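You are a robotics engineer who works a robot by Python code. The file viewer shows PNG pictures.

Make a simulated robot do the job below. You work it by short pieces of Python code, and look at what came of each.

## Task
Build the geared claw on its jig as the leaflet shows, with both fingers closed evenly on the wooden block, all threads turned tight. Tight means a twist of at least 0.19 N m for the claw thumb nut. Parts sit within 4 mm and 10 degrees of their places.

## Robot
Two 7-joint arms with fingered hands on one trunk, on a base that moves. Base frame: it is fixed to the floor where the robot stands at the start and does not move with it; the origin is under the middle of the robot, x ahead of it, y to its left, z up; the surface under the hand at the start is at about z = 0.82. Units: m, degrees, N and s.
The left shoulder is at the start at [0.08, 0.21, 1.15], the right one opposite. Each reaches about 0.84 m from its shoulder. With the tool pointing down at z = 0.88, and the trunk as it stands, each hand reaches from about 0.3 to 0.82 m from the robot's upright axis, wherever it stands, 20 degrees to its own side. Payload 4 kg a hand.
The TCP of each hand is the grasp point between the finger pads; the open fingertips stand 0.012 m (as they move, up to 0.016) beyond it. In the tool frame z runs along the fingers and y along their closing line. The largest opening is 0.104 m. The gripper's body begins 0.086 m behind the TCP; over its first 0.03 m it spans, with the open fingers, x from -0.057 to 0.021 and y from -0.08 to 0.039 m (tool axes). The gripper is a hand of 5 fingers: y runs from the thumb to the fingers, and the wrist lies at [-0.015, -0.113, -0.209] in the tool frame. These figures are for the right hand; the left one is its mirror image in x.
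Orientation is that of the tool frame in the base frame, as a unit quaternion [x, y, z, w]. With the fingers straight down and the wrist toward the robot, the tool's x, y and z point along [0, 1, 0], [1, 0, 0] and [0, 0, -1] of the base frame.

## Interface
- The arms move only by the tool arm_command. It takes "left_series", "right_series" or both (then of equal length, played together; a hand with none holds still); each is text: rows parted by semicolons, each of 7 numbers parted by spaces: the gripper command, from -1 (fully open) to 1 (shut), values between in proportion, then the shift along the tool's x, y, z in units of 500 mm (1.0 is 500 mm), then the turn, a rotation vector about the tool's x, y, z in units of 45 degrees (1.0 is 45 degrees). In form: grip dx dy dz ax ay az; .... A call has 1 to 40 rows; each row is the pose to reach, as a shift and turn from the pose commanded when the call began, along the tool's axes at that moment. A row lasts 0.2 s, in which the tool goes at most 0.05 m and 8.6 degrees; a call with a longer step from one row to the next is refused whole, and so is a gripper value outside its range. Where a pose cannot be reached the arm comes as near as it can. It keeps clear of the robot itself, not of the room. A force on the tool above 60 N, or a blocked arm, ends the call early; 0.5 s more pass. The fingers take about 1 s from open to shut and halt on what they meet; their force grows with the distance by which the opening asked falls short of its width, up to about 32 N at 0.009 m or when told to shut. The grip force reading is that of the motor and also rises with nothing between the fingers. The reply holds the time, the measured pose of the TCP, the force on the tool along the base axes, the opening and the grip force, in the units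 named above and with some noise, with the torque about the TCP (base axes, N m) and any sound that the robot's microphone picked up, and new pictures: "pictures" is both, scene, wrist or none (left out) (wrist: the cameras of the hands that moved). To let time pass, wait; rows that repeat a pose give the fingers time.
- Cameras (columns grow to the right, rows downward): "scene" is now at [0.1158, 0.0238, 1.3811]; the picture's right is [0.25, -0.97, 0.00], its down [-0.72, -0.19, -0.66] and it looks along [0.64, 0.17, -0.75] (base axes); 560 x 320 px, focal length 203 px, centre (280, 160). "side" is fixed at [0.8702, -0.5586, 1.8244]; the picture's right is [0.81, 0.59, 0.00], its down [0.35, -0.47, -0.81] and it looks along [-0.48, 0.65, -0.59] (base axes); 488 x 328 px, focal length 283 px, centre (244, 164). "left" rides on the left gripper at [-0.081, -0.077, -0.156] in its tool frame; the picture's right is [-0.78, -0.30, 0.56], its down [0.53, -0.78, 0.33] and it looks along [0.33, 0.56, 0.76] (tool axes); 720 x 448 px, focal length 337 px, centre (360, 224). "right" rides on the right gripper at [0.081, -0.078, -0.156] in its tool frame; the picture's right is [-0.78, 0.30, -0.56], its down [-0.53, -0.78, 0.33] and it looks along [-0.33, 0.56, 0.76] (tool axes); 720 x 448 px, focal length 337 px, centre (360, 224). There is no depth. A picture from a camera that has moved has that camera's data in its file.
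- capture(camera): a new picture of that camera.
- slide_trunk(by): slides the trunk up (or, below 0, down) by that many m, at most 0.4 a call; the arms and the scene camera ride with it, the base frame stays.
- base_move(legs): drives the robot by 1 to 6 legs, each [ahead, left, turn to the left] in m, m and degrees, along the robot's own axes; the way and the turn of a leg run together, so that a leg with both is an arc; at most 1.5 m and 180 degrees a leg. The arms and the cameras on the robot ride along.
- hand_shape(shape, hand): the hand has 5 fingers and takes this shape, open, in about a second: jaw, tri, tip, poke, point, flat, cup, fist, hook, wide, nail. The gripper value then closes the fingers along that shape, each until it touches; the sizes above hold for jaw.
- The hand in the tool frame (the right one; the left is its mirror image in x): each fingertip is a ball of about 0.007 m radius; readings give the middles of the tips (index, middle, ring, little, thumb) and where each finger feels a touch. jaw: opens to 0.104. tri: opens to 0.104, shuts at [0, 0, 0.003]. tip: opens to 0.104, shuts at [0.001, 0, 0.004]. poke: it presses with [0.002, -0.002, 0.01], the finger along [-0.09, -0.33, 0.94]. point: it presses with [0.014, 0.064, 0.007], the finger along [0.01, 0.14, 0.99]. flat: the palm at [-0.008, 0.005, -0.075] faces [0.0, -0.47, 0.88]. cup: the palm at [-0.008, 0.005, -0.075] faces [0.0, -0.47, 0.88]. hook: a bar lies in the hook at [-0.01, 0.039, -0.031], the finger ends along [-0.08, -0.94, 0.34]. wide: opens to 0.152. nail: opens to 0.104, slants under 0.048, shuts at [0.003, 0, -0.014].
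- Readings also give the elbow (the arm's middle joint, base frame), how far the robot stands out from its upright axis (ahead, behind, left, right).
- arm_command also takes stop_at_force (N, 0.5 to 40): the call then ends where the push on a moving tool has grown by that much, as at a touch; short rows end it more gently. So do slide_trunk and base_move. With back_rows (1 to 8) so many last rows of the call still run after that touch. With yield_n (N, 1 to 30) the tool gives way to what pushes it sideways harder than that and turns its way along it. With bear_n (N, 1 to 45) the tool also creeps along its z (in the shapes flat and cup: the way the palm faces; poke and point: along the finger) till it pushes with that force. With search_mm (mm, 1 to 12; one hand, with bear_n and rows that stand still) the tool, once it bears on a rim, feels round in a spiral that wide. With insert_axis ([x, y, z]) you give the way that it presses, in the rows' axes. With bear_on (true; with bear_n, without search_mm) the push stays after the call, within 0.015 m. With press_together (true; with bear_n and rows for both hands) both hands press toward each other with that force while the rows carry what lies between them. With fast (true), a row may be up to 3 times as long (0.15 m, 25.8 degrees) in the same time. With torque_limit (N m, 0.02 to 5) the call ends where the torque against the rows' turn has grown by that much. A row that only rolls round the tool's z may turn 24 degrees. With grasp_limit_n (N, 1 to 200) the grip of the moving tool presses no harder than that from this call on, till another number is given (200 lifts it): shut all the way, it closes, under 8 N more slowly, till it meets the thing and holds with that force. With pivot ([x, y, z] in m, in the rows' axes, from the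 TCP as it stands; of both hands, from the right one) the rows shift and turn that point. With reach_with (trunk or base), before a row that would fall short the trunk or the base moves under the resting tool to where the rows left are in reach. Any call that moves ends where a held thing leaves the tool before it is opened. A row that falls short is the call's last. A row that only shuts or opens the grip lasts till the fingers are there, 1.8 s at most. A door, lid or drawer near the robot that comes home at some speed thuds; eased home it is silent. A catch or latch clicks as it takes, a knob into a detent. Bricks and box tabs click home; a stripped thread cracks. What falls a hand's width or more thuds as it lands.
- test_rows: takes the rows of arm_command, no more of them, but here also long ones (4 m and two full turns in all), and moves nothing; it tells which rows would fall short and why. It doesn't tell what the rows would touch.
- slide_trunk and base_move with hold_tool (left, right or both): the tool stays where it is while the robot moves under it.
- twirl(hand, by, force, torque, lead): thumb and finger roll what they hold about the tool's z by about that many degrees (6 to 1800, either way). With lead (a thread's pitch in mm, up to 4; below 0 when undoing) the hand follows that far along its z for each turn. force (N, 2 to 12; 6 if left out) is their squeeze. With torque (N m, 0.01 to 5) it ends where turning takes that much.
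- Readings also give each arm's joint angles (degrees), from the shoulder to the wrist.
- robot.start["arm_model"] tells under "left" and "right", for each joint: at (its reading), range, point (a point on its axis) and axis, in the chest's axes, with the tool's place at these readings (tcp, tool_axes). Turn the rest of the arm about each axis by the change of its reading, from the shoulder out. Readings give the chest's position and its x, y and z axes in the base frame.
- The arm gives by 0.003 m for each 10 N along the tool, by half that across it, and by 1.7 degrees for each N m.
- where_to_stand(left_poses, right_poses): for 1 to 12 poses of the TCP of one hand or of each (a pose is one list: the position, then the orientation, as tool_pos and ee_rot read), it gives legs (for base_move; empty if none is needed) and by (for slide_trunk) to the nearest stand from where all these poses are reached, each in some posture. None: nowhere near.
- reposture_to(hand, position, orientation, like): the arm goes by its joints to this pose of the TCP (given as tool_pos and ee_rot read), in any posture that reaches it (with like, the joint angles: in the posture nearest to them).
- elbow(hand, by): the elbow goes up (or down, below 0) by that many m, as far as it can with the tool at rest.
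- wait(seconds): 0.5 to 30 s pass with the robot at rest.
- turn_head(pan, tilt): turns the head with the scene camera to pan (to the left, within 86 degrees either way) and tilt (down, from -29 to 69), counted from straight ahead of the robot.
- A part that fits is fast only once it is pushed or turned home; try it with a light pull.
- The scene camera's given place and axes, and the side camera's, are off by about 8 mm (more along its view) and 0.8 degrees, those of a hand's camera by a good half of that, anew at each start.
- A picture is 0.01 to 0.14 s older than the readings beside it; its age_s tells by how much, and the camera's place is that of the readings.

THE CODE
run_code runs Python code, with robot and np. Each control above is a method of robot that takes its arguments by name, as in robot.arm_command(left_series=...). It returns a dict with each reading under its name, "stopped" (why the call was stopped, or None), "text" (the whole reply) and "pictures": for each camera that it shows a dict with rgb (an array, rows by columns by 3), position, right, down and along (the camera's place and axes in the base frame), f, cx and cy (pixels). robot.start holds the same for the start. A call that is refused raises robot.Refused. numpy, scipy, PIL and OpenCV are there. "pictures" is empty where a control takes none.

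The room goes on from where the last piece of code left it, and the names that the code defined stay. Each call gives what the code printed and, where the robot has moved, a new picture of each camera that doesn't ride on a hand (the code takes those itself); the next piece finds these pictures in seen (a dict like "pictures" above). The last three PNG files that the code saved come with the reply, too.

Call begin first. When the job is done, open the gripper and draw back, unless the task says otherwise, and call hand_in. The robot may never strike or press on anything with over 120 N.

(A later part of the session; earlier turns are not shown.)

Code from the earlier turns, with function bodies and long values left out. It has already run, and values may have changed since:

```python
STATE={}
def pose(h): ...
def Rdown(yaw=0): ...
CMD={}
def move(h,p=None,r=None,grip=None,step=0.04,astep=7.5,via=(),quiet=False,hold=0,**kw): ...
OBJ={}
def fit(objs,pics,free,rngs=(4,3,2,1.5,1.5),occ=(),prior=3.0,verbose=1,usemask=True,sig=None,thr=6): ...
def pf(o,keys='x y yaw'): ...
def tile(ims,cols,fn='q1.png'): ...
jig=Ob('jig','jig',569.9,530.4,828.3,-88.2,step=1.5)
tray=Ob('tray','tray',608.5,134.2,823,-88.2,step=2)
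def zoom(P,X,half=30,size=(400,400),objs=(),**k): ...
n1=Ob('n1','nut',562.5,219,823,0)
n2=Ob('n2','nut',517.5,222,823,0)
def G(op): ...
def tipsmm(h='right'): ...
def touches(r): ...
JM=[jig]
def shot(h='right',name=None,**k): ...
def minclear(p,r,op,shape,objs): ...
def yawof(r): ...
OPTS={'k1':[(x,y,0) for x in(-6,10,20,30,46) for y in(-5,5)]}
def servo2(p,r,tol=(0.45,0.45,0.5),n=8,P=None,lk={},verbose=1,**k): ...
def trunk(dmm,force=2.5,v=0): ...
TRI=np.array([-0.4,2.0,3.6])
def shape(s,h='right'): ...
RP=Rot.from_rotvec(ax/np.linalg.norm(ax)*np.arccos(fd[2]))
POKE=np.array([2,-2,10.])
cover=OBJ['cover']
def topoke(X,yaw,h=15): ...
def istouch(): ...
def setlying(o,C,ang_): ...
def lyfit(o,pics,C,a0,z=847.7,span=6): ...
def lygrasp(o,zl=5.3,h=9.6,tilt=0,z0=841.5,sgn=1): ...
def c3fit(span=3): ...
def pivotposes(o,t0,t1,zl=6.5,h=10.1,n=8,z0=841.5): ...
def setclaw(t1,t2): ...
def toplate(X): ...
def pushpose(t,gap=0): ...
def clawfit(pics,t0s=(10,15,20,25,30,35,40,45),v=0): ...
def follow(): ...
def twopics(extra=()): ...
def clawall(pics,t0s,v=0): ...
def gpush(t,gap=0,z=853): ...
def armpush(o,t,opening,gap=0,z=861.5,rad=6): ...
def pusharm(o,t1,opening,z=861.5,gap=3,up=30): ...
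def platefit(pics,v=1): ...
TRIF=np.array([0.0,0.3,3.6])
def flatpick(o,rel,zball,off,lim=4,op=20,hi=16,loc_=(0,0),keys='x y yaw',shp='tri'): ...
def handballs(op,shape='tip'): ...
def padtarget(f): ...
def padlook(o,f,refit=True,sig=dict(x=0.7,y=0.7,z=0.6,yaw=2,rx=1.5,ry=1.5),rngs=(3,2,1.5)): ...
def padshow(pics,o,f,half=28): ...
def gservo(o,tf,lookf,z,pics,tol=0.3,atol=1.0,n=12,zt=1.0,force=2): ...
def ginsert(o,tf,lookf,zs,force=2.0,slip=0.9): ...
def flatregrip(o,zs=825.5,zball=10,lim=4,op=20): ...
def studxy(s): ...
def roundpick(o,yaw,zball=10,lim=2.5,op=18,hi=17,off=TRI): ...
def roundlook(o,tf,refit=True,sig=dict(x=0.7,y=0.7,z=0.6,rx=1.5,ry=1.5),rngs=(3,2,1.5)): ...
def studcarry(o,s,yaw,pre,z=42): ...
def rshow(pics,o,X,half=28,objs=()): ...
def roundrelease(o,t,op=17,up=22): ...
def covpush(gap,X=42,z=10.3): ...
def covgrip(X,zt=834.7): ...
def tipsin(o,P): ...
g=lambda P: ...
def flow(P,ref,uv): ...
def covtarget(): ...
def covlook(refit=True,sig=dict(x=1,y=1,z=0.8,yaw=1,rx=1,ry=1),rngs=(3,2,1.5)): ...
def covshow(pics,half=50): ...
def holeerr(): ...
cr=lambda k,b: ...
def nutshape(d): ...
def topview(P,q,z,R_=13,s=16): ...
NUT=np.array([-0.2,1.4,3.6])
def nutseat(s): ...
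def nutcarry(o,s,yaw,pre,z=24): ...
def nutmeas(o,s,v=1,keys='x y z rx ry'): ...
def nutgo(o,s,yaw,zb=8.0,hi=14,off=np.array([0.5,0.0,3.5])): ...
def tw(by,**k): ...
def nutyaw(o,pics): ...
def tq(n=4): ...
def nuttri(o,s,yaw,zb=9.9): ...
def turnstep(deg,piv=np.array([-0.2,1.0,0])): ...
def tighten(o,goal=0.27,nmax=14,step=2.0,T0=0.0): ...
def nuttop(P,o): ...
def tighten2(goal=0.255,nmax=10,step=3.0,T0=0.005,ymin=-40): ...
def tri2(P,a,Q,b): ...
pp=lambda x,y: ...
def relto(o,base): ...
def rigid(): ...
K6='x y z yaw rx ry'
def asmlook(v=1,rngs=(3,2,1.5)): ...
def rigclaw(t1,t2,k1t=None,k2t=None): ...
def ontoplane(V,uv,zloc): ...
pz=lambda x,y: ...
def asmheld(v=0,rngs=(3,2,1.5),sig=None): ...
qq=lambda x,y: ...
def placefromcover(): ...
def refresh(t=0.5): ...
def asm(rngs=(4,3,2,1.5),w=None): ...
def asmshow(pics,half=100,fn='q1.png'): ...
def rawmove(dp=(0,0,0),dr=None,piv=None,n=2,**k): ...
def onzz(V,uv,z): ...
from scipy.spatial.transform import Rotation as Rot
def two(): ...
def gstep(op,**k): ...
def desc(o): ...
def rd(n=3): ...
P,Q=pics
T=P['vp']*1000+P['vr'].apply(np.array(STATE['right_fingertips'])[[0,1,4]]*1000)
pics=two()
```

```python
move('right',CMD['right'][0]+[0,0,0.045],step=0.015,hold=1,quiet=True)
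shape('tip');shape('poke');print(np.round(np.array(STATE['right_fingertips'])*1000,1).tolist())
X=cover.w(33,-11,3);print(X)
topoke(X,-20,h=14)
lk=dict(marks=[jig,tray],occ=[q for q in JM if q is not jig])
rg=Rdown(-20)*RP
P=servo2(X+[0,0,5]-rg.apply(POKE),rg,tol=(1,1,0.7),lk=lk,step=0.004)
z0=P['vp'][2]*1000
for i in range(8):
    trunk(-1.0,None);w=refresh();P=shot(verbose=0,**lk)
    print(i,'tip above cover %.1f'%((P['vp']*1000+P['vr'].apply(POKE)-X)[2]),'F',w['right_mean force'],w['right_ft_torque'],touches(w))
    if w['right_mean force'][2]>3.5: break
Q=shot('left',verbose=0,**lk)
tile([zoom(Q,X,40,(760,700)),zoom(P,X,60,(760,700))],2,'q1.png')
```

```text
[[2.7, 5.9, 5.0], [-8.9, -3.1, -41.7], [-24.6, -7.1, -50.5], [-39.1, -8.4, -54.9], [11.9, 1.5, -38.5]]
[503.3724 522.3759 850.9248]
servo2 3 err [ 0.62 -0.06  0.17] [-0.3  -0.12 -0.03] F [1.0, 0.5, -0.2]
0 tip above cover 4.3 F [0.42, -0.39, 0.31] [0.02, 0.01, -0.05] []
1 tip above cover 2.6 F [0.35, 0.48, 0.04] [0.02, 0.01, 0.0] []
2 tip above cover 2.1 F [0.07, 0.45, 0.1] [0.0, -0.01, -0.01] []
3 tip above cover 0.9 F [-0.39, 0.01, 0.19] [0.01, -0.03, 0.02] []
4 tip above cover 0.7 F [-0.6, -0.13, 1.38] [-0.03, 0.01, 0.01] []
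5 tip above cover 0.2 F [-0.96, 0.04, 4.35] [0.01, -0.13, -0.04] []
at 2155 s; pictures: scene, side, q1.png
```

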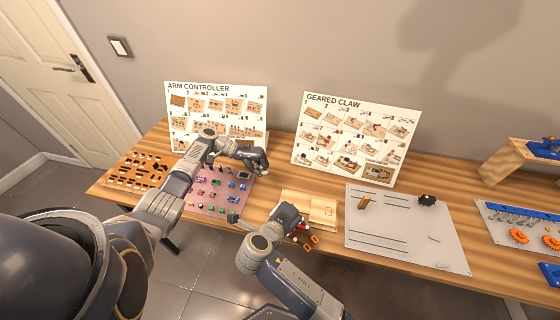

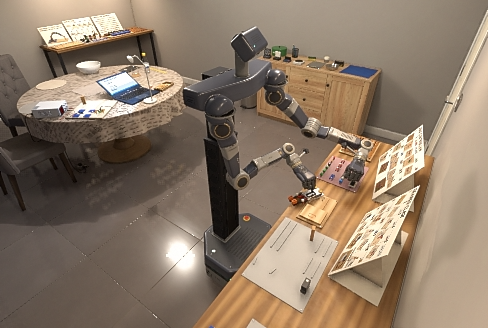

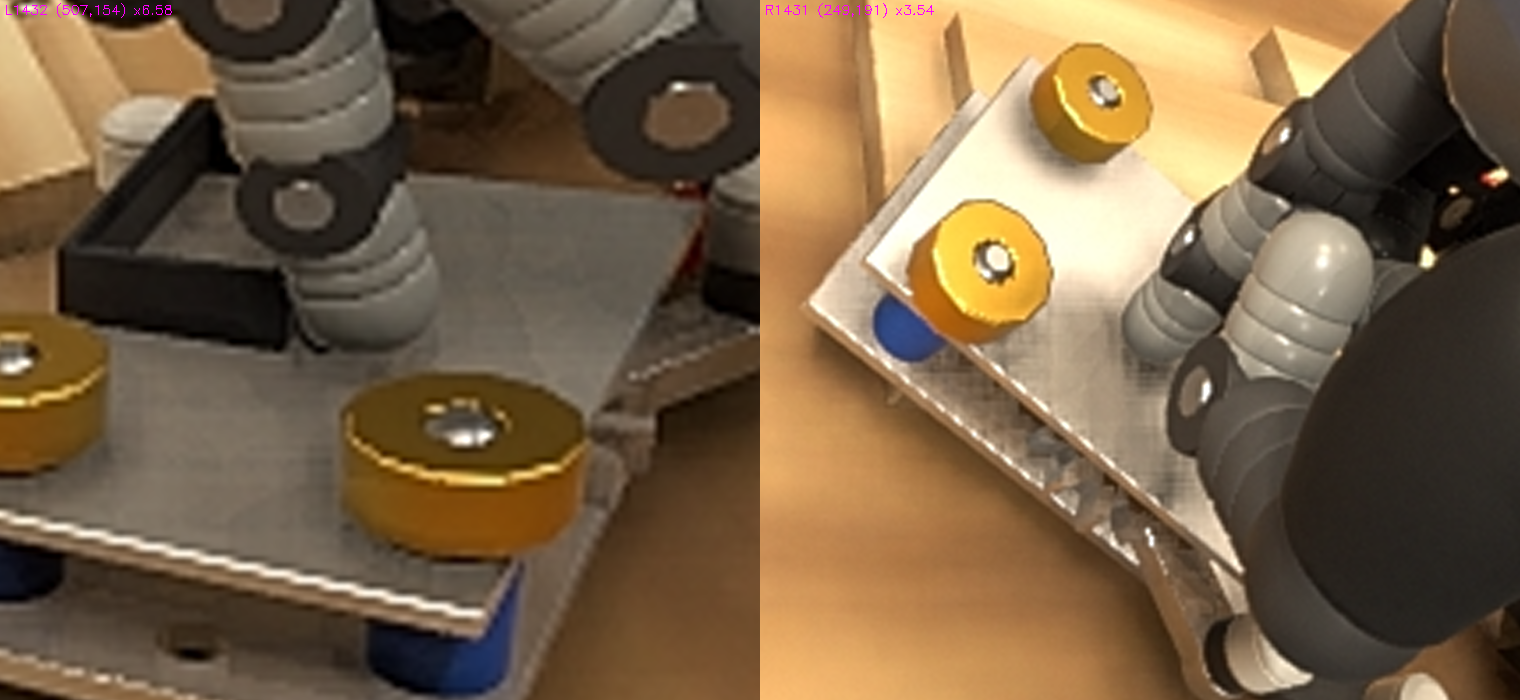

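```python
for i in range(5):
    w=refresh();print('F',w['right_mean force'],w['right_force'],w['right_ft_torque'],np.round(np.array(w['right_fingertips'][0])*1000,1),touches(w))
trunk(8,None)
for i in range(3):
    w=refresh();print('F',w['right_mean force'],w['right_force'],w['right_ft_torque'],np.round(np.array(w['right_fingertips'][0])*1000,1),touches(w))
move('right',CMD['right'][0]+[0,0,0.035],step=0.015,hold=1,quiet=True)
pics=two()
```

```text
F [-1.4, -0.77, 4.34] [-0.1, -0.8, 2.9] [-0.03, 0.06, 0.01] [2.9 0.5 3.4] ['right_touch: [[0.0052, 0.0063, 0.0055], -, -, -, -]']
F [-1.31, -0.22, 4.03] [0.0, 0.2, 2.7] [0.0, 0.05, 0.02] [2.9 0.5 3.4] ['right_touch: [[0.0024, 0.0053, 0.005], -, -, -, -]']
F [-1.99, 0.01, 3.78] [-1.2, -0.2, 2.1] [0.03, 0.05, 0.02] [2.7 0.  3. ] ['right_touch: [[0.0037, 0.005, 0.0061], -, -, -, -]']
F [-1.93, -0.11, 3.86] [-1.8, -1.0, 6.1] [0.02, -0.13, -0.01] [2.7 0.  3. ] []
F [-1.33, 0.11, 4.19] [-2.0, -0.5, 4.9] [0.03, -0.11, 0.0] [2.7 0.  3. ] []
F [-0.27, 0.04, 0.8] [-0.4, -0.3, 0.9] [0.01, 0.03, 0.01] [2.7 0.  3. ] []
F [-0.45, -0.25, 0.32] [-0.4, -0.4, 0.8] [0.01, -0.03, 0.02] [2.7 0.  3. ] []
F [-0.42, 0.46, 0.45] [0.2, -0.8, 0.0] [-0.01, -0.02, -0.01] [2.7 0.  3. ] []
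   369 0.57 [ 530.9  546.5  855.  -122.9   -3.   -16.6] [[27.7, 4.6, 50.0], [43.5, -0.5, 99.2], [28.2, -3.0, 93.6]]
   579 0.38 [ 530.3  551.4  854.5 -120.5    1.8   -9.1] [[31.3, -1.0, 50.6], [46.8, -14.1, 98.5], [31.4, -15.2, 92.5]]
F [-0.22, -0.06, -0.15] T [0.03, 0.02, 0.01] gf 0.0 op 0.0 tips [[3.8, 1.9, 2.9], [-8.7, -4.0, -47.2], [6.6, -3.4, -40.9]] []
at 2164 s; pictures: scene, side
```

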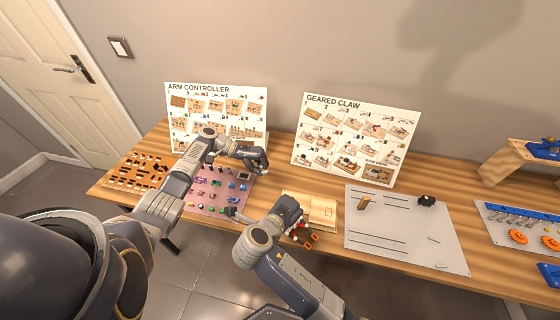

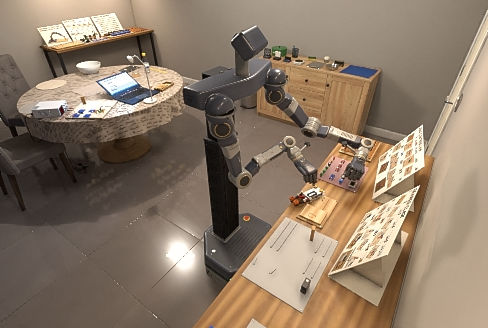

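```python
move('right',CMD['right'][0]+[0,0,0.02],step=0.015,hold=1,quiet=True)
shape('tip');shape('tri')
X=n1.w(0,0,9.9)
rg=Rdown(10);move('right',(X+[0,0,55]-rg.apply(NUT))/1000,rg,grip=G(26),step=0.015,hold=2,quiet=True)
w=refresh();mv=[q for q in JM if q is not jig]
P=shot(marks=[jig,tray],occ=mv,verbose=0);Q=shot('left',marks=[jig,tray],occ=mv,verbose=0)
for k,v in zip(K6.split(),(530.3,551.4,854.5,-120.5,1.0,-9.5)): cover.v[k]=v
res=fit([cover],[Q],pf(cover,K6),occ=[n1,n2],thr=4,rngs=(6,4,3,2,1.5),verbose=0);print(res[:2],cover.v)
pics=two();asmshow(pics)
```

```text
(692, np.float64(0.23775656111871923)) {'x': 526.4844123040165, 'y': 552.6058314466796, 'z': 853.1768110596582, 'yaw': -116.78376162665735, 'rx': 0.6094742063200432, 'ry': -11.049730126036721}
   772 0.22 [ 527.1  551.4  850.5 -116.9   -0.6  -11.1] [[-21.5, 43.2, 67.2], [-7.3, 53.5, 66.7], [10.5, 17.2, 75.5]]
   691 0.24 [ 526.5  552.7  853.2 -116.8    0.6  -11.1] [[-21.5, 43.3, 64.4], [-7.4, 53.6, 64.2], [10.3, 17.1, 72.9]]
F [0.26, 0.17, 0.24] T [0.0, 0.03, 0.0] gf 0.0 op 0.0273 tips [[9.1, 20.3, 3.9], [-8.4, 20.1, 3.7], [-0.6, -20.6, 3.1]] []
at 2170 s; pictures: scene, side, q1.png
```

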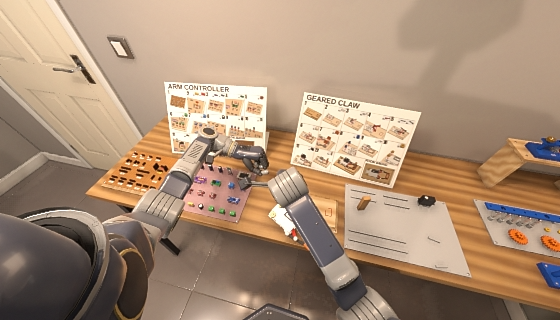

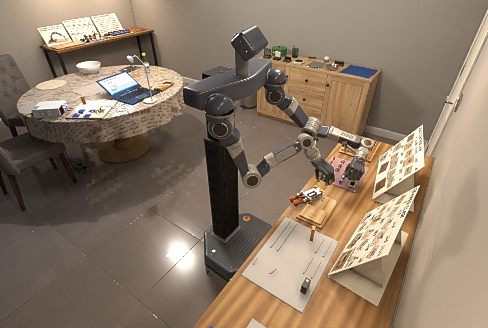

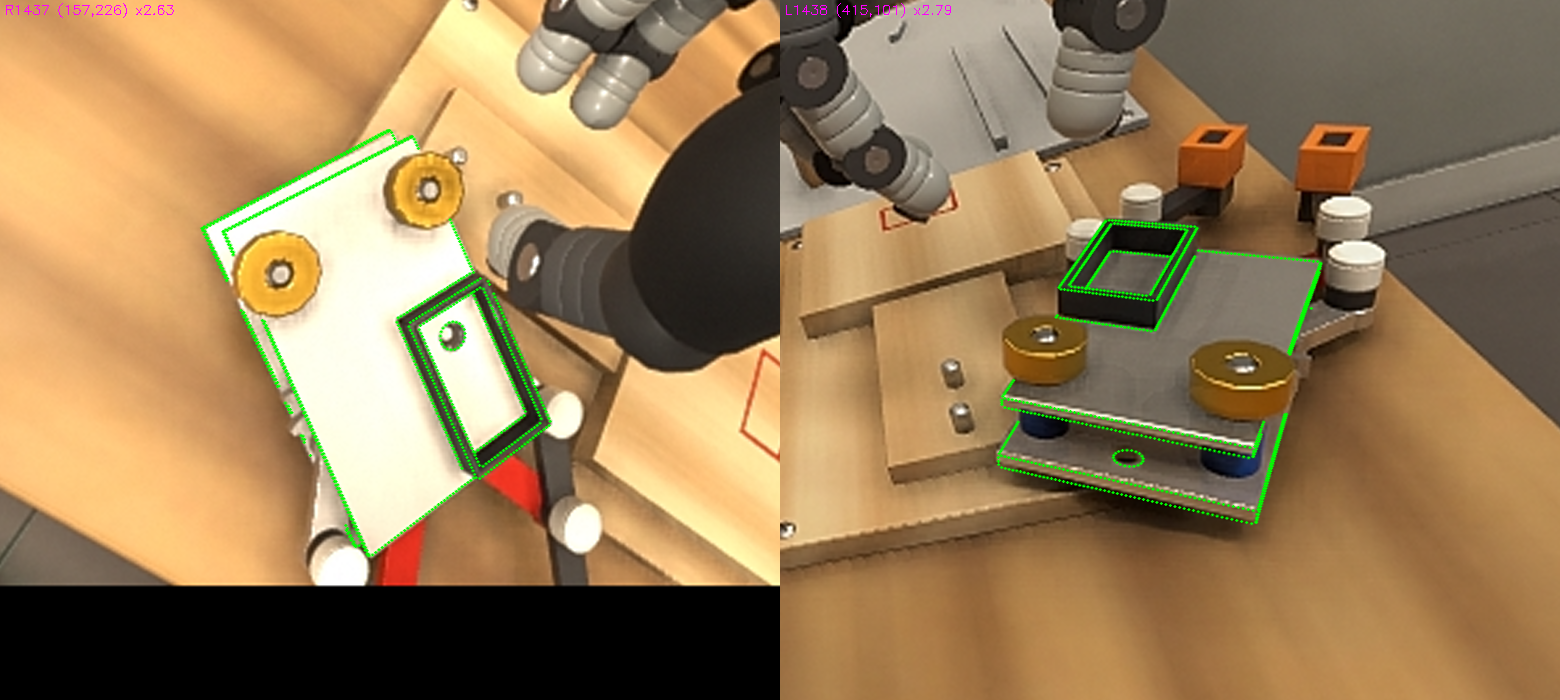

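```python
print(OPTS if 'OPTS' in globals() else '')
print(pose('left')[0]*1000,CMD['left'][0]*1000,yawof(CMD['left'][1]), pics[1]['position']*1000)
```

```text
{'k1': [(-6, -5, 0), (-6, 5, 0), (10, -5, 0), (10, 5, 0), (20, -5, 0), (20, 5, 0), (30, -5, 0), (30, 5, 0), (46, -5, 0), (46, 5, 0)], 'k2': [(-6, -5, 0), (-6, 5, 0), (10, -5, 0), (10, 5, 0), (20, -5, 0), (20, 5, 0), (30, -5, 0), (30, 5, 0), (46, -5, 0), (46, 5, 0)], 'f1': [(-6, -5, 0), (-6, 5, 0), (10, -5, 0), (10, 5, 0), (30, -5, 0), (30, 5, 0), (50, -5, 0), (50, 5, 0), (65, -7, -6.5), (65, 7, -6.5), (83, -7, -6.5), (83, 7, -6.5)], 'f2': [(-6, -5, 0), (-6, 5, 0), (10, -5, 0), (10, 5, 0), (30, -5, 0), (30, 5, 0), (50, -5, 0), (50, 5, 0), (65, -7, -6.5), (65, 7, -6.5), (83, -7, -6.5), (83, 7, -6.5)], 'c1': [(6, 0, 0), (-6, 0, 0), (0, 6, 0), (0, -6, 0)], 'c2': [(6, 0, 0), (-6, 0, 0), (0, 6, 0), (0, -6, 0)], 'c3': [(6, 0, 0), (-6, 0, 0), (0, 6, 0), (0, -6, 0)], 'c4': [(6, 0, 0), (-6, 0, 0), (0, 6, 0), (0, -6, 0)], 'd1': [(-11, -7.5, 0), (-11, 0, 0), (-11, 7.5, 0), (0, -7.5, 0), (0, 0, 0), (0, 7.5, 0), (11, -7.5, 0), (11, 0, 0), (11, 7.5, 0)], 'd2': [(-11, -7.5, 0), (-11, 0, 0), (-11, 7.5, 0), (0, -7.5, 0), (0, 0, 0), (0, 7.5, 0), (11, -7.5, 0), (11, 0, 0), (11, 7.5, 0)], 's1': [(np.float64(6.4), np.float64(0.0), 0), (np.float64(4.527284922670079), np.float64(4.523681159074342), 0), (np.float64(0.005096490948692886), np.float64(6.399997970763742), 0), (np.float64(-4.520074526848034), np.float64(4.530885815349966), 0), (np.float64(-6.399991883056253), np.float64(0.010192978665515702), 0), (np.float64(-4.534483834830546), np.float64(-4.516465028278251), 0), (np.float64(-0.015289459918601847), np.float64(-6.399981736881395), 0), (np.float64(4.512852665653906), np.float64(-4.538078978830188), 0)], 's2': [(np.float64(6.4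), np.float64(0.0), 0), (np.float64(4.527284922670079), np.float64(4.523681159074342), 0), (np.float64(0.005096490948692886), np.float64(6.399997970763742), 0), (np.float64(-4.520074526848034), np.float64(4.530885815349966), 0), (np.float64(-6.399991883056253), np.float64(0.010192978665515702), 0), (np.float64(-4.534483834830546), np.float64(-4.516465028278251), 0), (np.float64(-0.015289459918601847), np.float64(-6.399981736881395), 0), (np.float64(4.512852665653906), np.float64(-4.538078978830188), 0)], 'cover': [(-13.6, -28.3, 0), (-13.6, 0, 0), (-13.6, 28.3, 0), (10, -28.3, 0), (10, 0, 0), (10, 28.3, 0), (35, -28.3, 0), (35, 0, 0), (35, 28.3, 0), (55, -28.3, 0), (55, 0, 0), (55, 28.3, 0), (78.7, -28.3, 0), (78.7, 0, 0), (78.7, 28.3, 0)], 'n1': [(np.float64(10.2), np.float64(0.0), 2.8), (np.float64(7.215360345505437), np.float64(7.209616847274733), 2.8), (np.float64(0.008122532449479285), np.float64(10.199996765904713), 2.8), (np.float64(-7.203868777164052), np.float64(7.221099268214007), 2.8), (np.float64(-10.199987063620902), np.float64(0.016245059748165647), 2.8), (np.float64(-7.226833611761182), np.float64(-7.198116138818462), 2.8), (np.float64(-0.024367576745271693), np.float64(-10.199970893154722), 2.8), (np.float64(7.192358935885912), np.float64(-7.232563372510611), 2.8), (0, 0, 0)], 'n2': [(np.float64(10.2), np.float64(0.0), 2.8), (np.float64(7.215360345505437), np.float64(7.209616847274733), 2.8), (np.float64(0.008122532449479285), np.float64(10.199996765904713), 2.8), (np.float64(-7.203868777164052), np.float64(7.221099268214007), 2.8), (np.float64(-10.199987063620902), np.float64(0.016245059748165647), 2.8), (np.float64(-7.226833611761182), np.float64(-7.198116138818462), 2.8), (np.float64(-0.024367576745271693), np.float64(-10.199970893154722), 2.8), (np.float64(7.192358935885912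), np.float64(-7.232563372510611), 2.8), (0, 0, 0)]}
[625.7 622.5 908.9] [626.5136 624.0398 910.4   ] -70.95003537683144 [ 549.0282  768.5044 1018.2035]
at 2170 s; pictures: none, as the robot has not moved
```

```python
move('left',CMD['left'][0]+[0.005,0.028,0.008],step=0.01,hold=1,quiet=True)
def nutpose(o,ang,zb=9.7):
    t,Rm=cover.T();rg=Rot.from_matrix(Rm)*Rdown(ang);return o.w(0,0,zb)-rg.apply(NUT),rg
pg,rg=nutpose(n1,150.5)
print(pg,yawof(rg),minclear(pg,rg,0.025,'tri',[q for q in OBJ.values() if q is not n1]))
up=-rg.apply([0,0,1])
move('right',(pg+up*25)/1000,rg,step=0.01,hold=2,quiet=True,grip=G(25))
pics=two();P,Q=pics
res=fit([n1],pics,pf(n1,'x y z'),occ=[q for q in JM if q is not n1],thr=3,rngs=(3,2,1.5),verbose=0)
print(res[:2],n1.w(0,0,0)-cover.w(0,22.1,3),tipsin(n1,P))
tile([zoom(V,n1.w(0,0,10),50,(780,700),objs=[cover,n1],occ=JM,usemask=True) for V in pics],2,'q1.png')
```

```text
[541.1156 542.1401 871.551 ] 34.14754435910821 (np.float64(-1.2), 'plate:thumb')
   619 0.24 [ 526.7  552.2  852.2 -116.9   -0.   -10.4] [[-22.1, 20.2, 37.0], [-13.3, 35.3, 37.2], [17.1, 8.5, 37.3]]
   585 0.25 [ 526.5  552.6  853.1 -116.7    0.5  -11.2] [[-22.3, 20.7, 35.6], [-13.4, 35.8, 35.7], [16.9, 9.0, 36.6]]
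F [0.13, 0.42, 0.2] T [-0.03, 0.01, 0.02] gf 0.0 op 0.0267 tips [[9.1, 20.3, 3.9], [-8.4, 20.1, 3.7], [-0.2, -19.5, 3.2]] []
(179, np.float64(0.2763014606713906)) [-0.3075 -0.4289  0.3276] [[22.3, -2.8, 33.1], [11.1, -16.3, 32.8], [-14.5, 15.0, 33.8]]
at 2173 s; pictures: scene, side, q1.png
```

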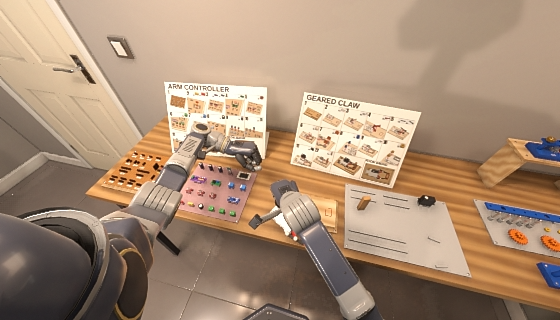

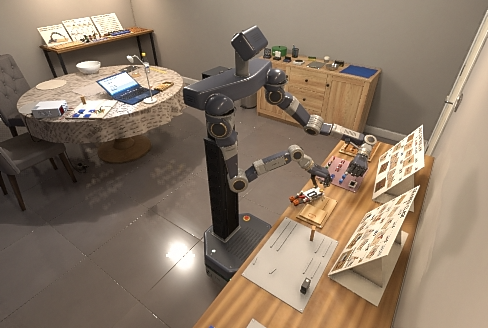

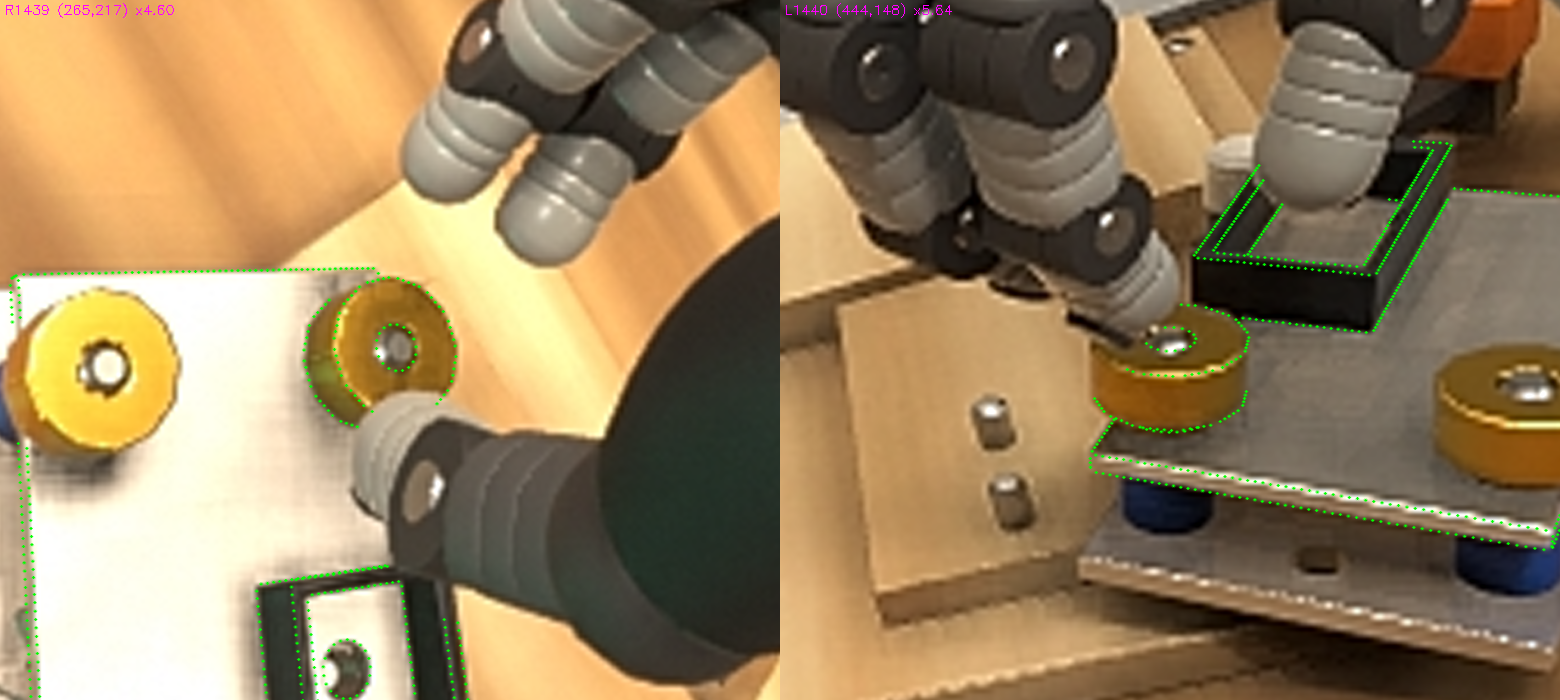

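```python
pg,rg=nutpose(n1,150.5,10.0)
lk=dict(occ=[q for q in JM if q is not jig],marks=[jig,tray])
P=servo2(pg+[0,0,14],rg,tol=(0.5,0.5,1.5),lk=lk,step=0.004,n=8)
pics=two();P,Q=pics
res=fit([n1],pics,pf(n1,'x y z'),occ=[q for q in JM if q is not n1],thr=3,rngs=(3,2,1.5),verbose=0)
pg2,_=nutpose(n1,150.5,10.0);print('target change',pg2-pg,'err',P['vp']*1000-pg2)
r=trunk(pg2[2]-P['vp'][2]*1000,2.0,1)
pics=two();P,Q=pics
print(P['vp']*1000-pg2)
tile([zoom(V,n1.w(0,0,10),50,(780,700),objs=[cover,n1],occ=JM,usemask=True) for V in pics],2,'q1.png')
```

```text
servo2 1 err [-0.11 -0.13 -0.31] [ 0.15  0.15 -0.29] F [0.4, -0.2, 0.4]
   587 0.2 [ 527.   552.2  852.  -117.1   -0.2  -10.8] [[-21.6, 25.1, 27.6], [-12.8, 40.2, 27.6], [17.6, 13.6, 28.1]]
   495 0.24 [ 526.5  552.4  853.  -116.8    0.5  -11.1] [[-21.8, 25.5, 26.3], [-12.9, 40.6, 26.4], [17.4, 13.8, 27.3]]
F [-0.08, -0.1, 0.17] T [0.0, 0.03, -0.04] gf 0.1 op 0.0267 tips [[9.1, 20.3, 3.9], [-8.4, 20.1, 3.7], [-0.2, -19.5, 3.2]] []
target change [ 0.2336  0.0715 -0.2306] err [-0.3684 -0.2784 14.1896]
[] F [-0.5, -0.4, -0.3]
   550 0.25 [ 526.9  552.1  851.9 -117.    -0.2  -11. ] [[-21.1, 23.4, 13.6], [-12.3, 38.5, 13.6], [18.1, 11.8, 14.2]]
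   427 0.23 [ 526.5  552.3  852.9 -116.8    0.4  -11.2] [[-21.1, 23.8, 12.4], [-12.2, 38.8, 12.5], [18.1, 12.1, 13.3]]
F [0.24, -0.01, 0.3] T [0.04, -0.03, 0.02] gf 0.1 op 0.0267 tips [[9.1, 20.3, 3.9], [-8.4, 20.1, 3.7], [-0.2, -19.5, 3.2]] []
[ 0.4179 -0.014   0.1354]
at 2176 s; pictures: scene, side, q1.png
```

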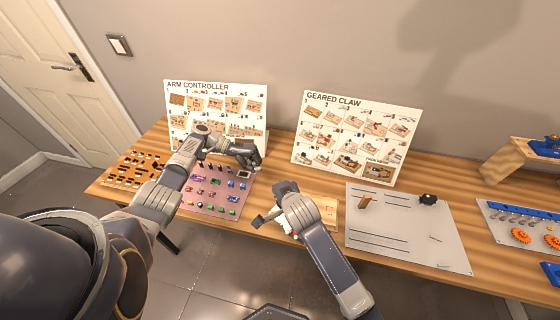

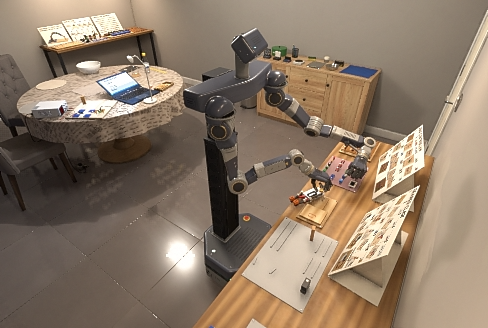

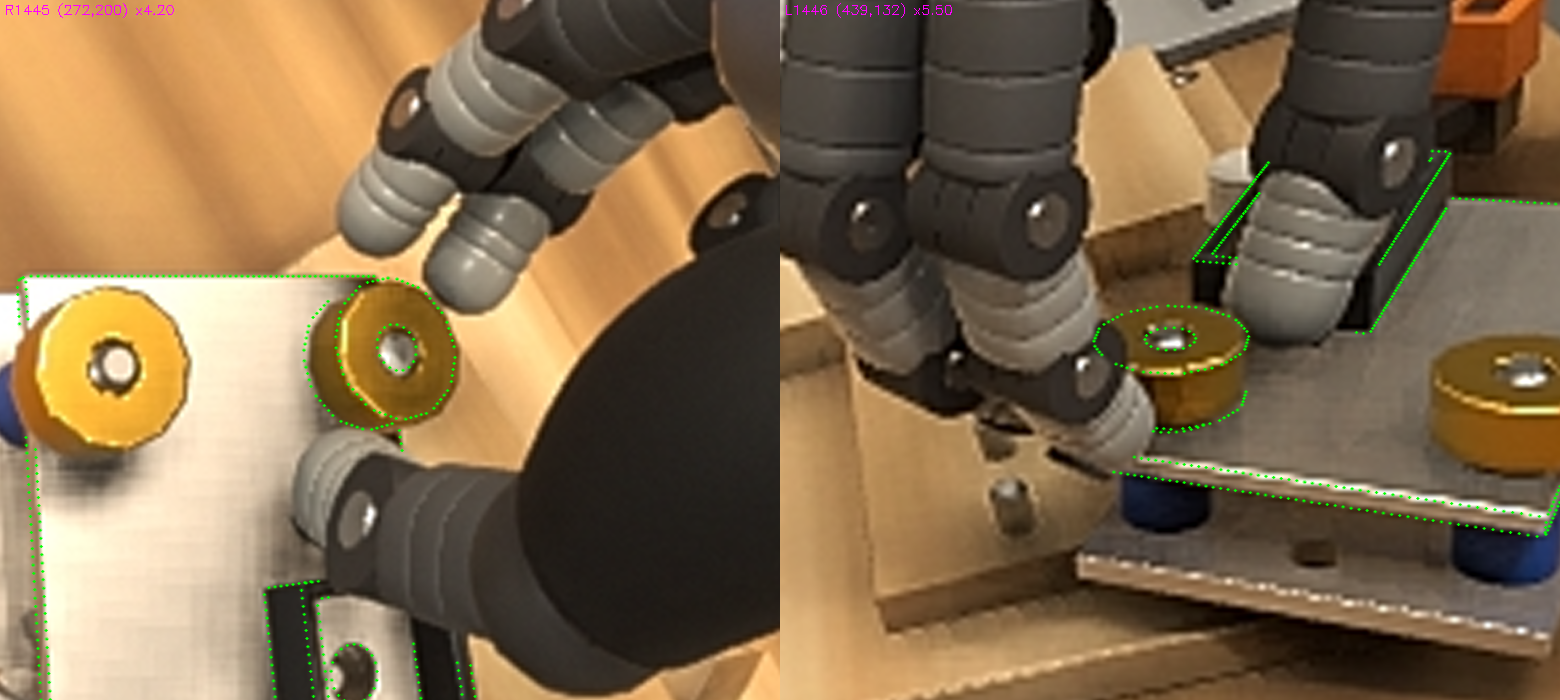

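```python
trunk(-0.7,None)
w=gstep(21,grasp_limit_n=4)
w=gstep(13)
rd(4)
pics=two();P,Q=pics
tile([zoom(V,n1.w(0,0,10),50,(780,700),objs=[cover,n1],occ=JM,usemask=True) for V in pics],2,'q1.png')
```

```text
21 op 0.0222 gf 0.1 F [0.15, -0.52, -0.25] tips [[8.9, 17.1, 3.8], [-9.4, 18.0, 3.8], [0.0, -17.8, 3.2]] []
13 op 0.0175 gf 3.9 F [-0.03, 0.52, 0.15] tips [[8.9, 13.2, 3.5], [-9.1, 15.2, 4.5], [0.1, -14.7, 2.2]] ['right_touch: [[0.0052, 0.0098, 0.0036], [-0.0052, 0.0102, 0.0037], -, -, [-0.0006, -0.0086, 0.0019]]']
   op 0.0166 gf 4.0 F [0.18, 0.3, -0.39] T [-0.01, 0.0, -0.01] tips [[8.4, 13.2, 3.4], [-9.1, 15.2, 4.5], [0.1, -14.7, 2.2]] ['right_touch: [[0.0043, 0.0087, 0.0036], [-0.0055, 0.0102, 0.0047], -, -, [-0.0011, -0.0087, 0.0018]]']
   op 0.0166 gf 4.2 F [0.0, -0.17, 0.13] T [0.01, 0.01, -0.03] tips [[8.4, 13.2, 3.4], [-9.1, 15.2, 4.5], [0.1, -14.7, 2.2]] ['right_touch: [[0.005, 0.0089, 0.0032], [-0.0051, 0.0093, 0.0038], -, -, [-0.0007, -0.0089, 0.0012]]']
   op 0.0166 gf 3.9 F [0.4, 0.35, -0.02] T [0.06, 0.03, 0.01] tips [[7.8, 12.8, 3.1], [-9.1, 15.2, 4.5], [0.1, -14.7, 2.2]] ['right_touch: [[0.0049, 0.0084, 0.0038], [-0.0055, 0.0102, 0.0044], -, -, [-0.0011, -0.0094, 0.0022]]']
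   op 0.0165 gf 4.5 F [0.19, 0.15, 0.01] T [0.01, 0.01, -0.03] tips [[7.8, 12.8, 3.1], [-9.1, 15.2, 4.5], [0.1, -14.7, 2.2]] ['right_touch: [[0.0046, 0.0091, 0.0038], [-0.0072, 0.0105, 0.0044], -, -, [-0.0008, -0.009, 0.0024]]']
   566 0.22 [ 525.9  551.9  852.2 -117.3    0.   -11. ] [[-13.9, 20.7, 13.4], [-7.7, 36.6, 11.9], [13.9, 14.0, 14.3]]
   442 0.23 [ 525.8  551.9  852.9 -117.2    0.5  -11.1] [[-14.0, 20.7, 12.7], [-7.8, 36.6, 11.2], [13.7, 13.9, 13.8]]
F [-0.07, -0.52, -0.15] T [-0.02, -0.01, 0.0] gf 3.7 op 0.0165 tips [[7.8, 12.8, 3.1], [-9.1, 15.2, 4.5], [0.1, -14.7, 2.2]] ['right_touch: [[0.0054, 0.0087, 0.0033], [-0.006, 0.0102, 0.0036], -, -, [-0.0013, -0.0093, 0.0021]]']
at 2182 s; pictures: scene, side, q1.png
```

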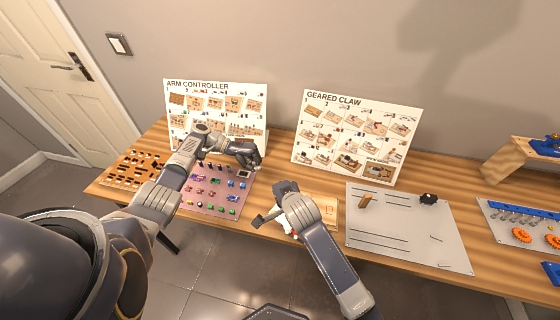

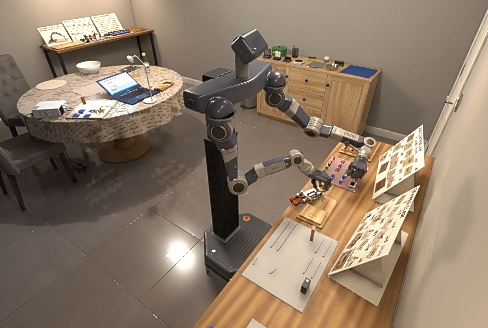

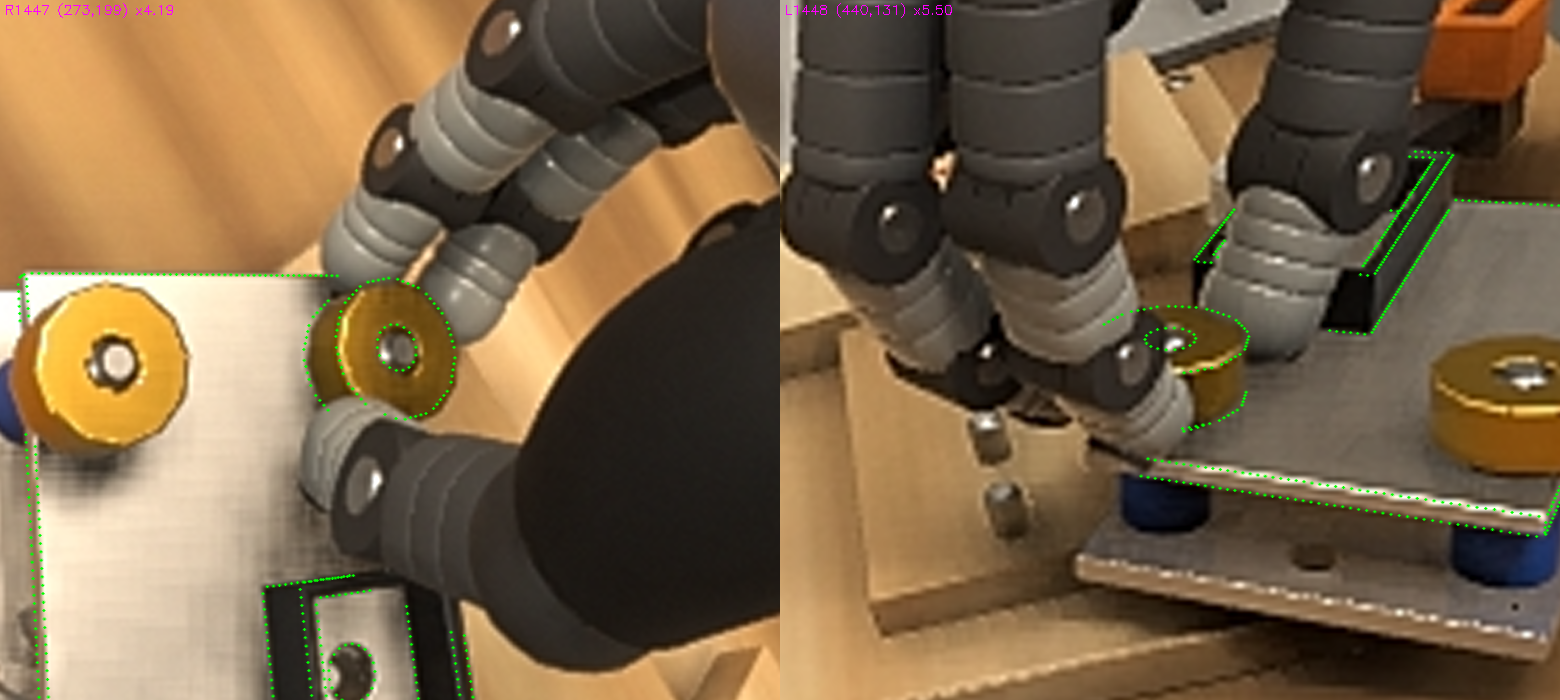

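```python
w=gstep(22)
p,r=CMD['right'];piv=np.array([0,0.014,0.0036]);r2=r*Rot.from_euler('x',-3,degrees=True)
move('right',p+r.apply(piv)-r2.apply(piv),r2,hold=2,quiet=True)
pics=two()
w=gstep(13,grasp_limit_n=4)
pics=two()
```

```text
22 op 0.0215 gf 0.1 F [0.24, -0.26, 0.08] tips [[9.2, 17.7, 3.7], [-9.0, 17.0, 4.5], [-0.4, -18.3, 3.4]] []
   559 0.29 [ 526.9  553.1  851.8 -117.6    0.1  -10.9] [[-17.2, 22.0, 13.6], [-7.8, 37.7, 12.8], [18.9, 13.0, 12.3]]
   440 0.21 [ 527.1  554.2  852.6 -118.8    0.4  -11.2] [[-16.5, 21.9, 12.6], [-7.5, 37.7, 11.9], [19.8, 13.7, 11.6]]
F [-1.34, -0.48, 3.57] T [-0.03, 0.11, 0.02] gf 0.1 op 0.022 tips [[9.2, 17.7, 3.7], [-9.0, 17.0, 4.5], [-0.4, -18.3, 3.4]] []
13 op 0.0169 gf 3.8 F [-0.96, -0.05, 4.14] tips [[8.5, 14.7, 4.0], [-9.6, 14.8, 3.5], [0.1, -13.3, 1.5]] ['right_touch: [[0.0049, 0.0118, 0.0029], [-0.0049, 0.0108, 0.0026], -, -, [-0.0004, -0.0076, 0.002]]']
   489 0.59 [ 524.2  555.3  856.4 -117.8    5.5  -11.1] [[-14.2, 23.4, 7.7], [-5.8, 39.4, 9.6], [14.4, 17.5, 11.2]]
   452 0.26 [ 527.9  556.2  853.6 -121.3    0.5  -11.2] [[-12.4, 20.8, 11.2], [-4.8, 37.3, 11.8], [16.6, 16.5, 12.7]]
F [-0.27, 0.02, 3.71] T [-0.06, 0.05, -0.01] gf 4.2 op 0.0169 tips [[8.5, 14.7, 4.0], [-9.6, 14.8, 3.5], [0.1, -13.3, 1.5]] ['right_touch: [[0.006, 0.0116, 0.0032], [-0.0058, 0.0112, 0.0026], -, -, [-0.0005, -0.0075, 0.0024]]']
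at 2192 s; pictures: scene, side
```

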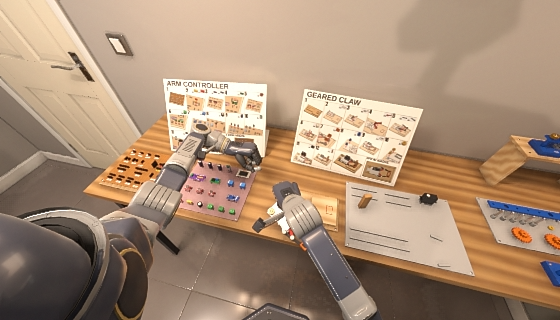

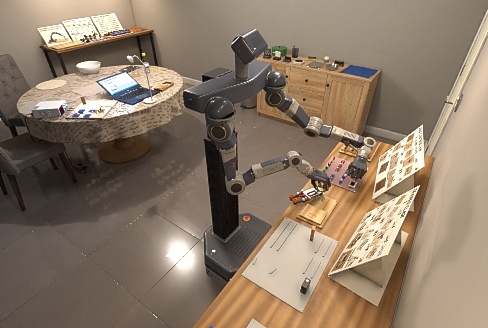

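```python
trunk(1.3,None)
rd(2)
for k,v in zip(K6.split(),(527.9,556.2,853.,-121.3,0.3,-11.1)): cover.v[k]=v
placefromcover()
pics=two();P,Q=pics
tile([zoom(V,n1.w(0,0,10),70,(780,700),objs=[cover,n1],occ=JM,usemask=True) for V in pics],2,'q1.png')
```

```text
op 0.0161 gf 4.2 F [0.13, 0.32, 0.41] T [-0.09, -0.01, 0.0] tips [[8.5, 14.7, 4.0], [-9.3, 14.1, 3.7], [0.1, -13.3, 1.5]] ['right_touch: [[0.0068, 0.0126, 0.0028], [-0.0057, 0.011, 0.0031], -, -, [-0.0005, -0.0065, 0.0026]]']
   op 0.0161 gf 4.1 F [-0.28, 0.01, 0.59] T [0.0, 0.03, 0.01] tips [[8.5, 14.7, 4.0], [-9.3, 14.1, 3.7], [0.1, -13.3, 1.5]] ['right_touch: [[0.0051, 0.0109, 0.0029], [-0.005, 0.0115, 0.0031], -, -, [-0.0004, -0.0082, 0.0024]]']
   577 0.26 [ 528.2  555.6  852.5 -121.8   -0.1  -11. ] [[-12.9, 20.6, 13.1], [-4.9, 36.5, 13.3], [16.1, 16.5, 14.3]]
   443 0.23 [ 528.   556.7  854.3 -121.5    0.7  -11.3] [[-11.9, 21.1, 11.2], [-3.9, 36.9, 11.6], [17.1, 16.8, 12.8]]
F [-0.11, 0.08, 0.18] T [-0.03, 0.01, 0.02] gf 4.4 op 0.0161 tips [[8.5, 14.7, 4.0], [-9.3, 14.1, 3.7], [0.1, -13.3, 1.5]] ['right_touch: [[0.0069, 0.0109, 0.0035], [-0.0041, 0.0109, 0.0032], -, -, [0.0, -0.0075, 0.0018]]']
at 2194 s; pictures: scene, side, q1.png
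```

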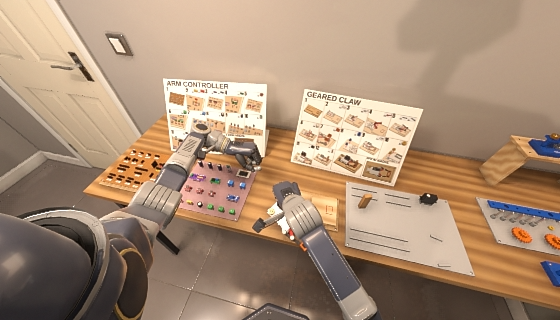

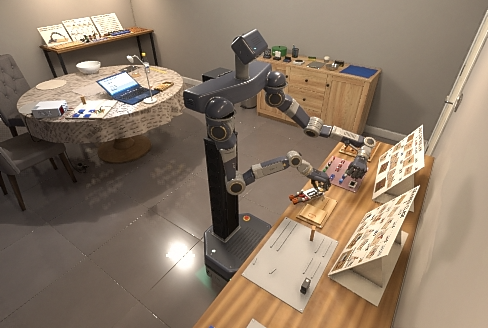

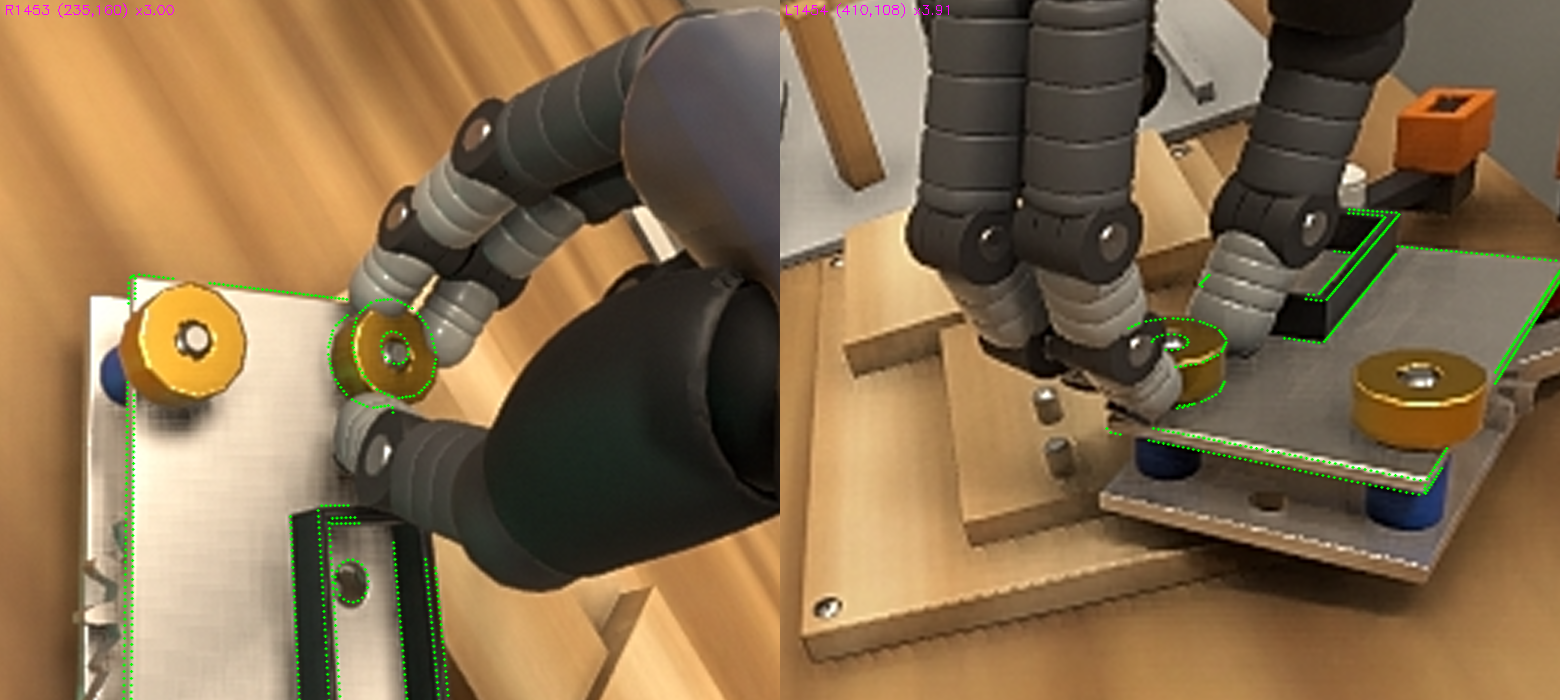

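```python
for lim in (8,14,22):
    w=gstep(5,grasp_limit_n=lim);w=rd(1)
    tt=touches(w)
    if not tt or tt[0].count('[')<4 or abs(w['right_mean force'][2])>4: break
pics=two();P,Q=pics
tile([zoom(V,n1.w(0,0,10),70,(780,700),objs=[cover,n1],occ=JM,usemask=True) for V in pics],2,'q1.png')
```

```text
5 op 0.0135 gf 6.1 F [-0.28, 0.33, -0.29] tips [[9.2, 14.0, 4.0], [-9.3, 11.9, 2.8], [0.1, -13.3, 1.5]] ['right_touch: [[0.0075, 0.0111, 0.004], [-0.0057, 0.0103, 0.0027], -, -, [-0.0003, -0.0083, 0.0014]]']
   op 0.0139 gf 5.7 F [-0.74, 0.0, -0.18] T [0.02, -0.02, -0.03] tips [[9.2, 14.0, 4.0], [-9.3, 11.9, 2.8], [0.1, -13.3, 1.5]] ['right_touch: [[0.0065, 0.0112, 0.0048], [-0.0047, 0.0101, 0.0028], -, -, [0.0001, -0.0077, 0.0019]]']
5 op 0.0137 gf 10.0 F [-0.55, 0.63, -0.17] tips [[8.8, 15.1, 3.1], [-9.3, 11.9, 2.8], [0.1, -13.3, 1.5]] ['right_touch: [[0.0067, 0.0114, 0.0044], [-0.0062, 0.0093, 0.0031], -, -, [-0.0001, -0.0079, 0.0022]]']
   op 0.0137 gf 10.0 F [-0.52, -0.01, -0.67] T [0.01, 0.02, -0.03] tips [[8.8, 15.1, 3.1], [-9.3, 11.9, 2.8], [0.1, -13.3, 1.5]] ['right_touch: [[0.0073, 0.0113, 0.0049], [-0.0068, 0.0088, 0.0028], -, -, [0.0002, -0.0073, 0.0027]]']
5 op 0.0115 gf 15.8 F [-0.81, 0.22, -0.43] tips [[9.5, 13.1, 4.1], [-9.6, 10.9, 4.0], [-0.1, -11.8, 1.8]] ['right_touch: [[0.0078, 0.0112, 0.0042], [-0.0064, 0.0089, 0.0036], -, -, [0.0, -0.0067, 0.0016]]']
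   op 0.0115 gf 15.1 F [-0.98, -0.42, 0.08] T [0.01, 0.01, 0.0] tips [[9.5, 13.1, 4.1], [-9.6, 10.9, 4.0], [-0.1, -11.8, 1.8]] ['right_touch: [[0.0081, 0.0117, 0.0039], [-0.006, 0.0096, 0.0031], -, -, [0.0, -0.0069, 0.0018]]']
   594 0.27 [ 528.   555.5  852.3 -121.4    0.1  -10.5] [[-11.5, 19.3, 13.1], [-1.4, 35.7, 13.1], [15.2, 17.4, 14.1]]
   457 0.26 [ 527.8  555.8  853.4 -121.4    0.5  -11. ] [[-11.4, 19.6, 11.7], [-1.3, 35.9, 11.8], [15.3, 17.7, 13.0]]
F [-0.7, -0.1, -0.24] T [0.03, 0.01, -0.03] gf 15.4 op 0.0115 tips [[9.5, 13.1, 4.1], [-9.6, 10.9, 4.0], [-0.1, -11.8, 1.8]] ['right_touch: [[0.0084, 0.0117, 0.0039], [-0.006, 0.0085, 0.0024], -, -, [-0.0003, -0.0067, 0.0019]]']
at 2199 s; pictures: scene, side, q1.png
```

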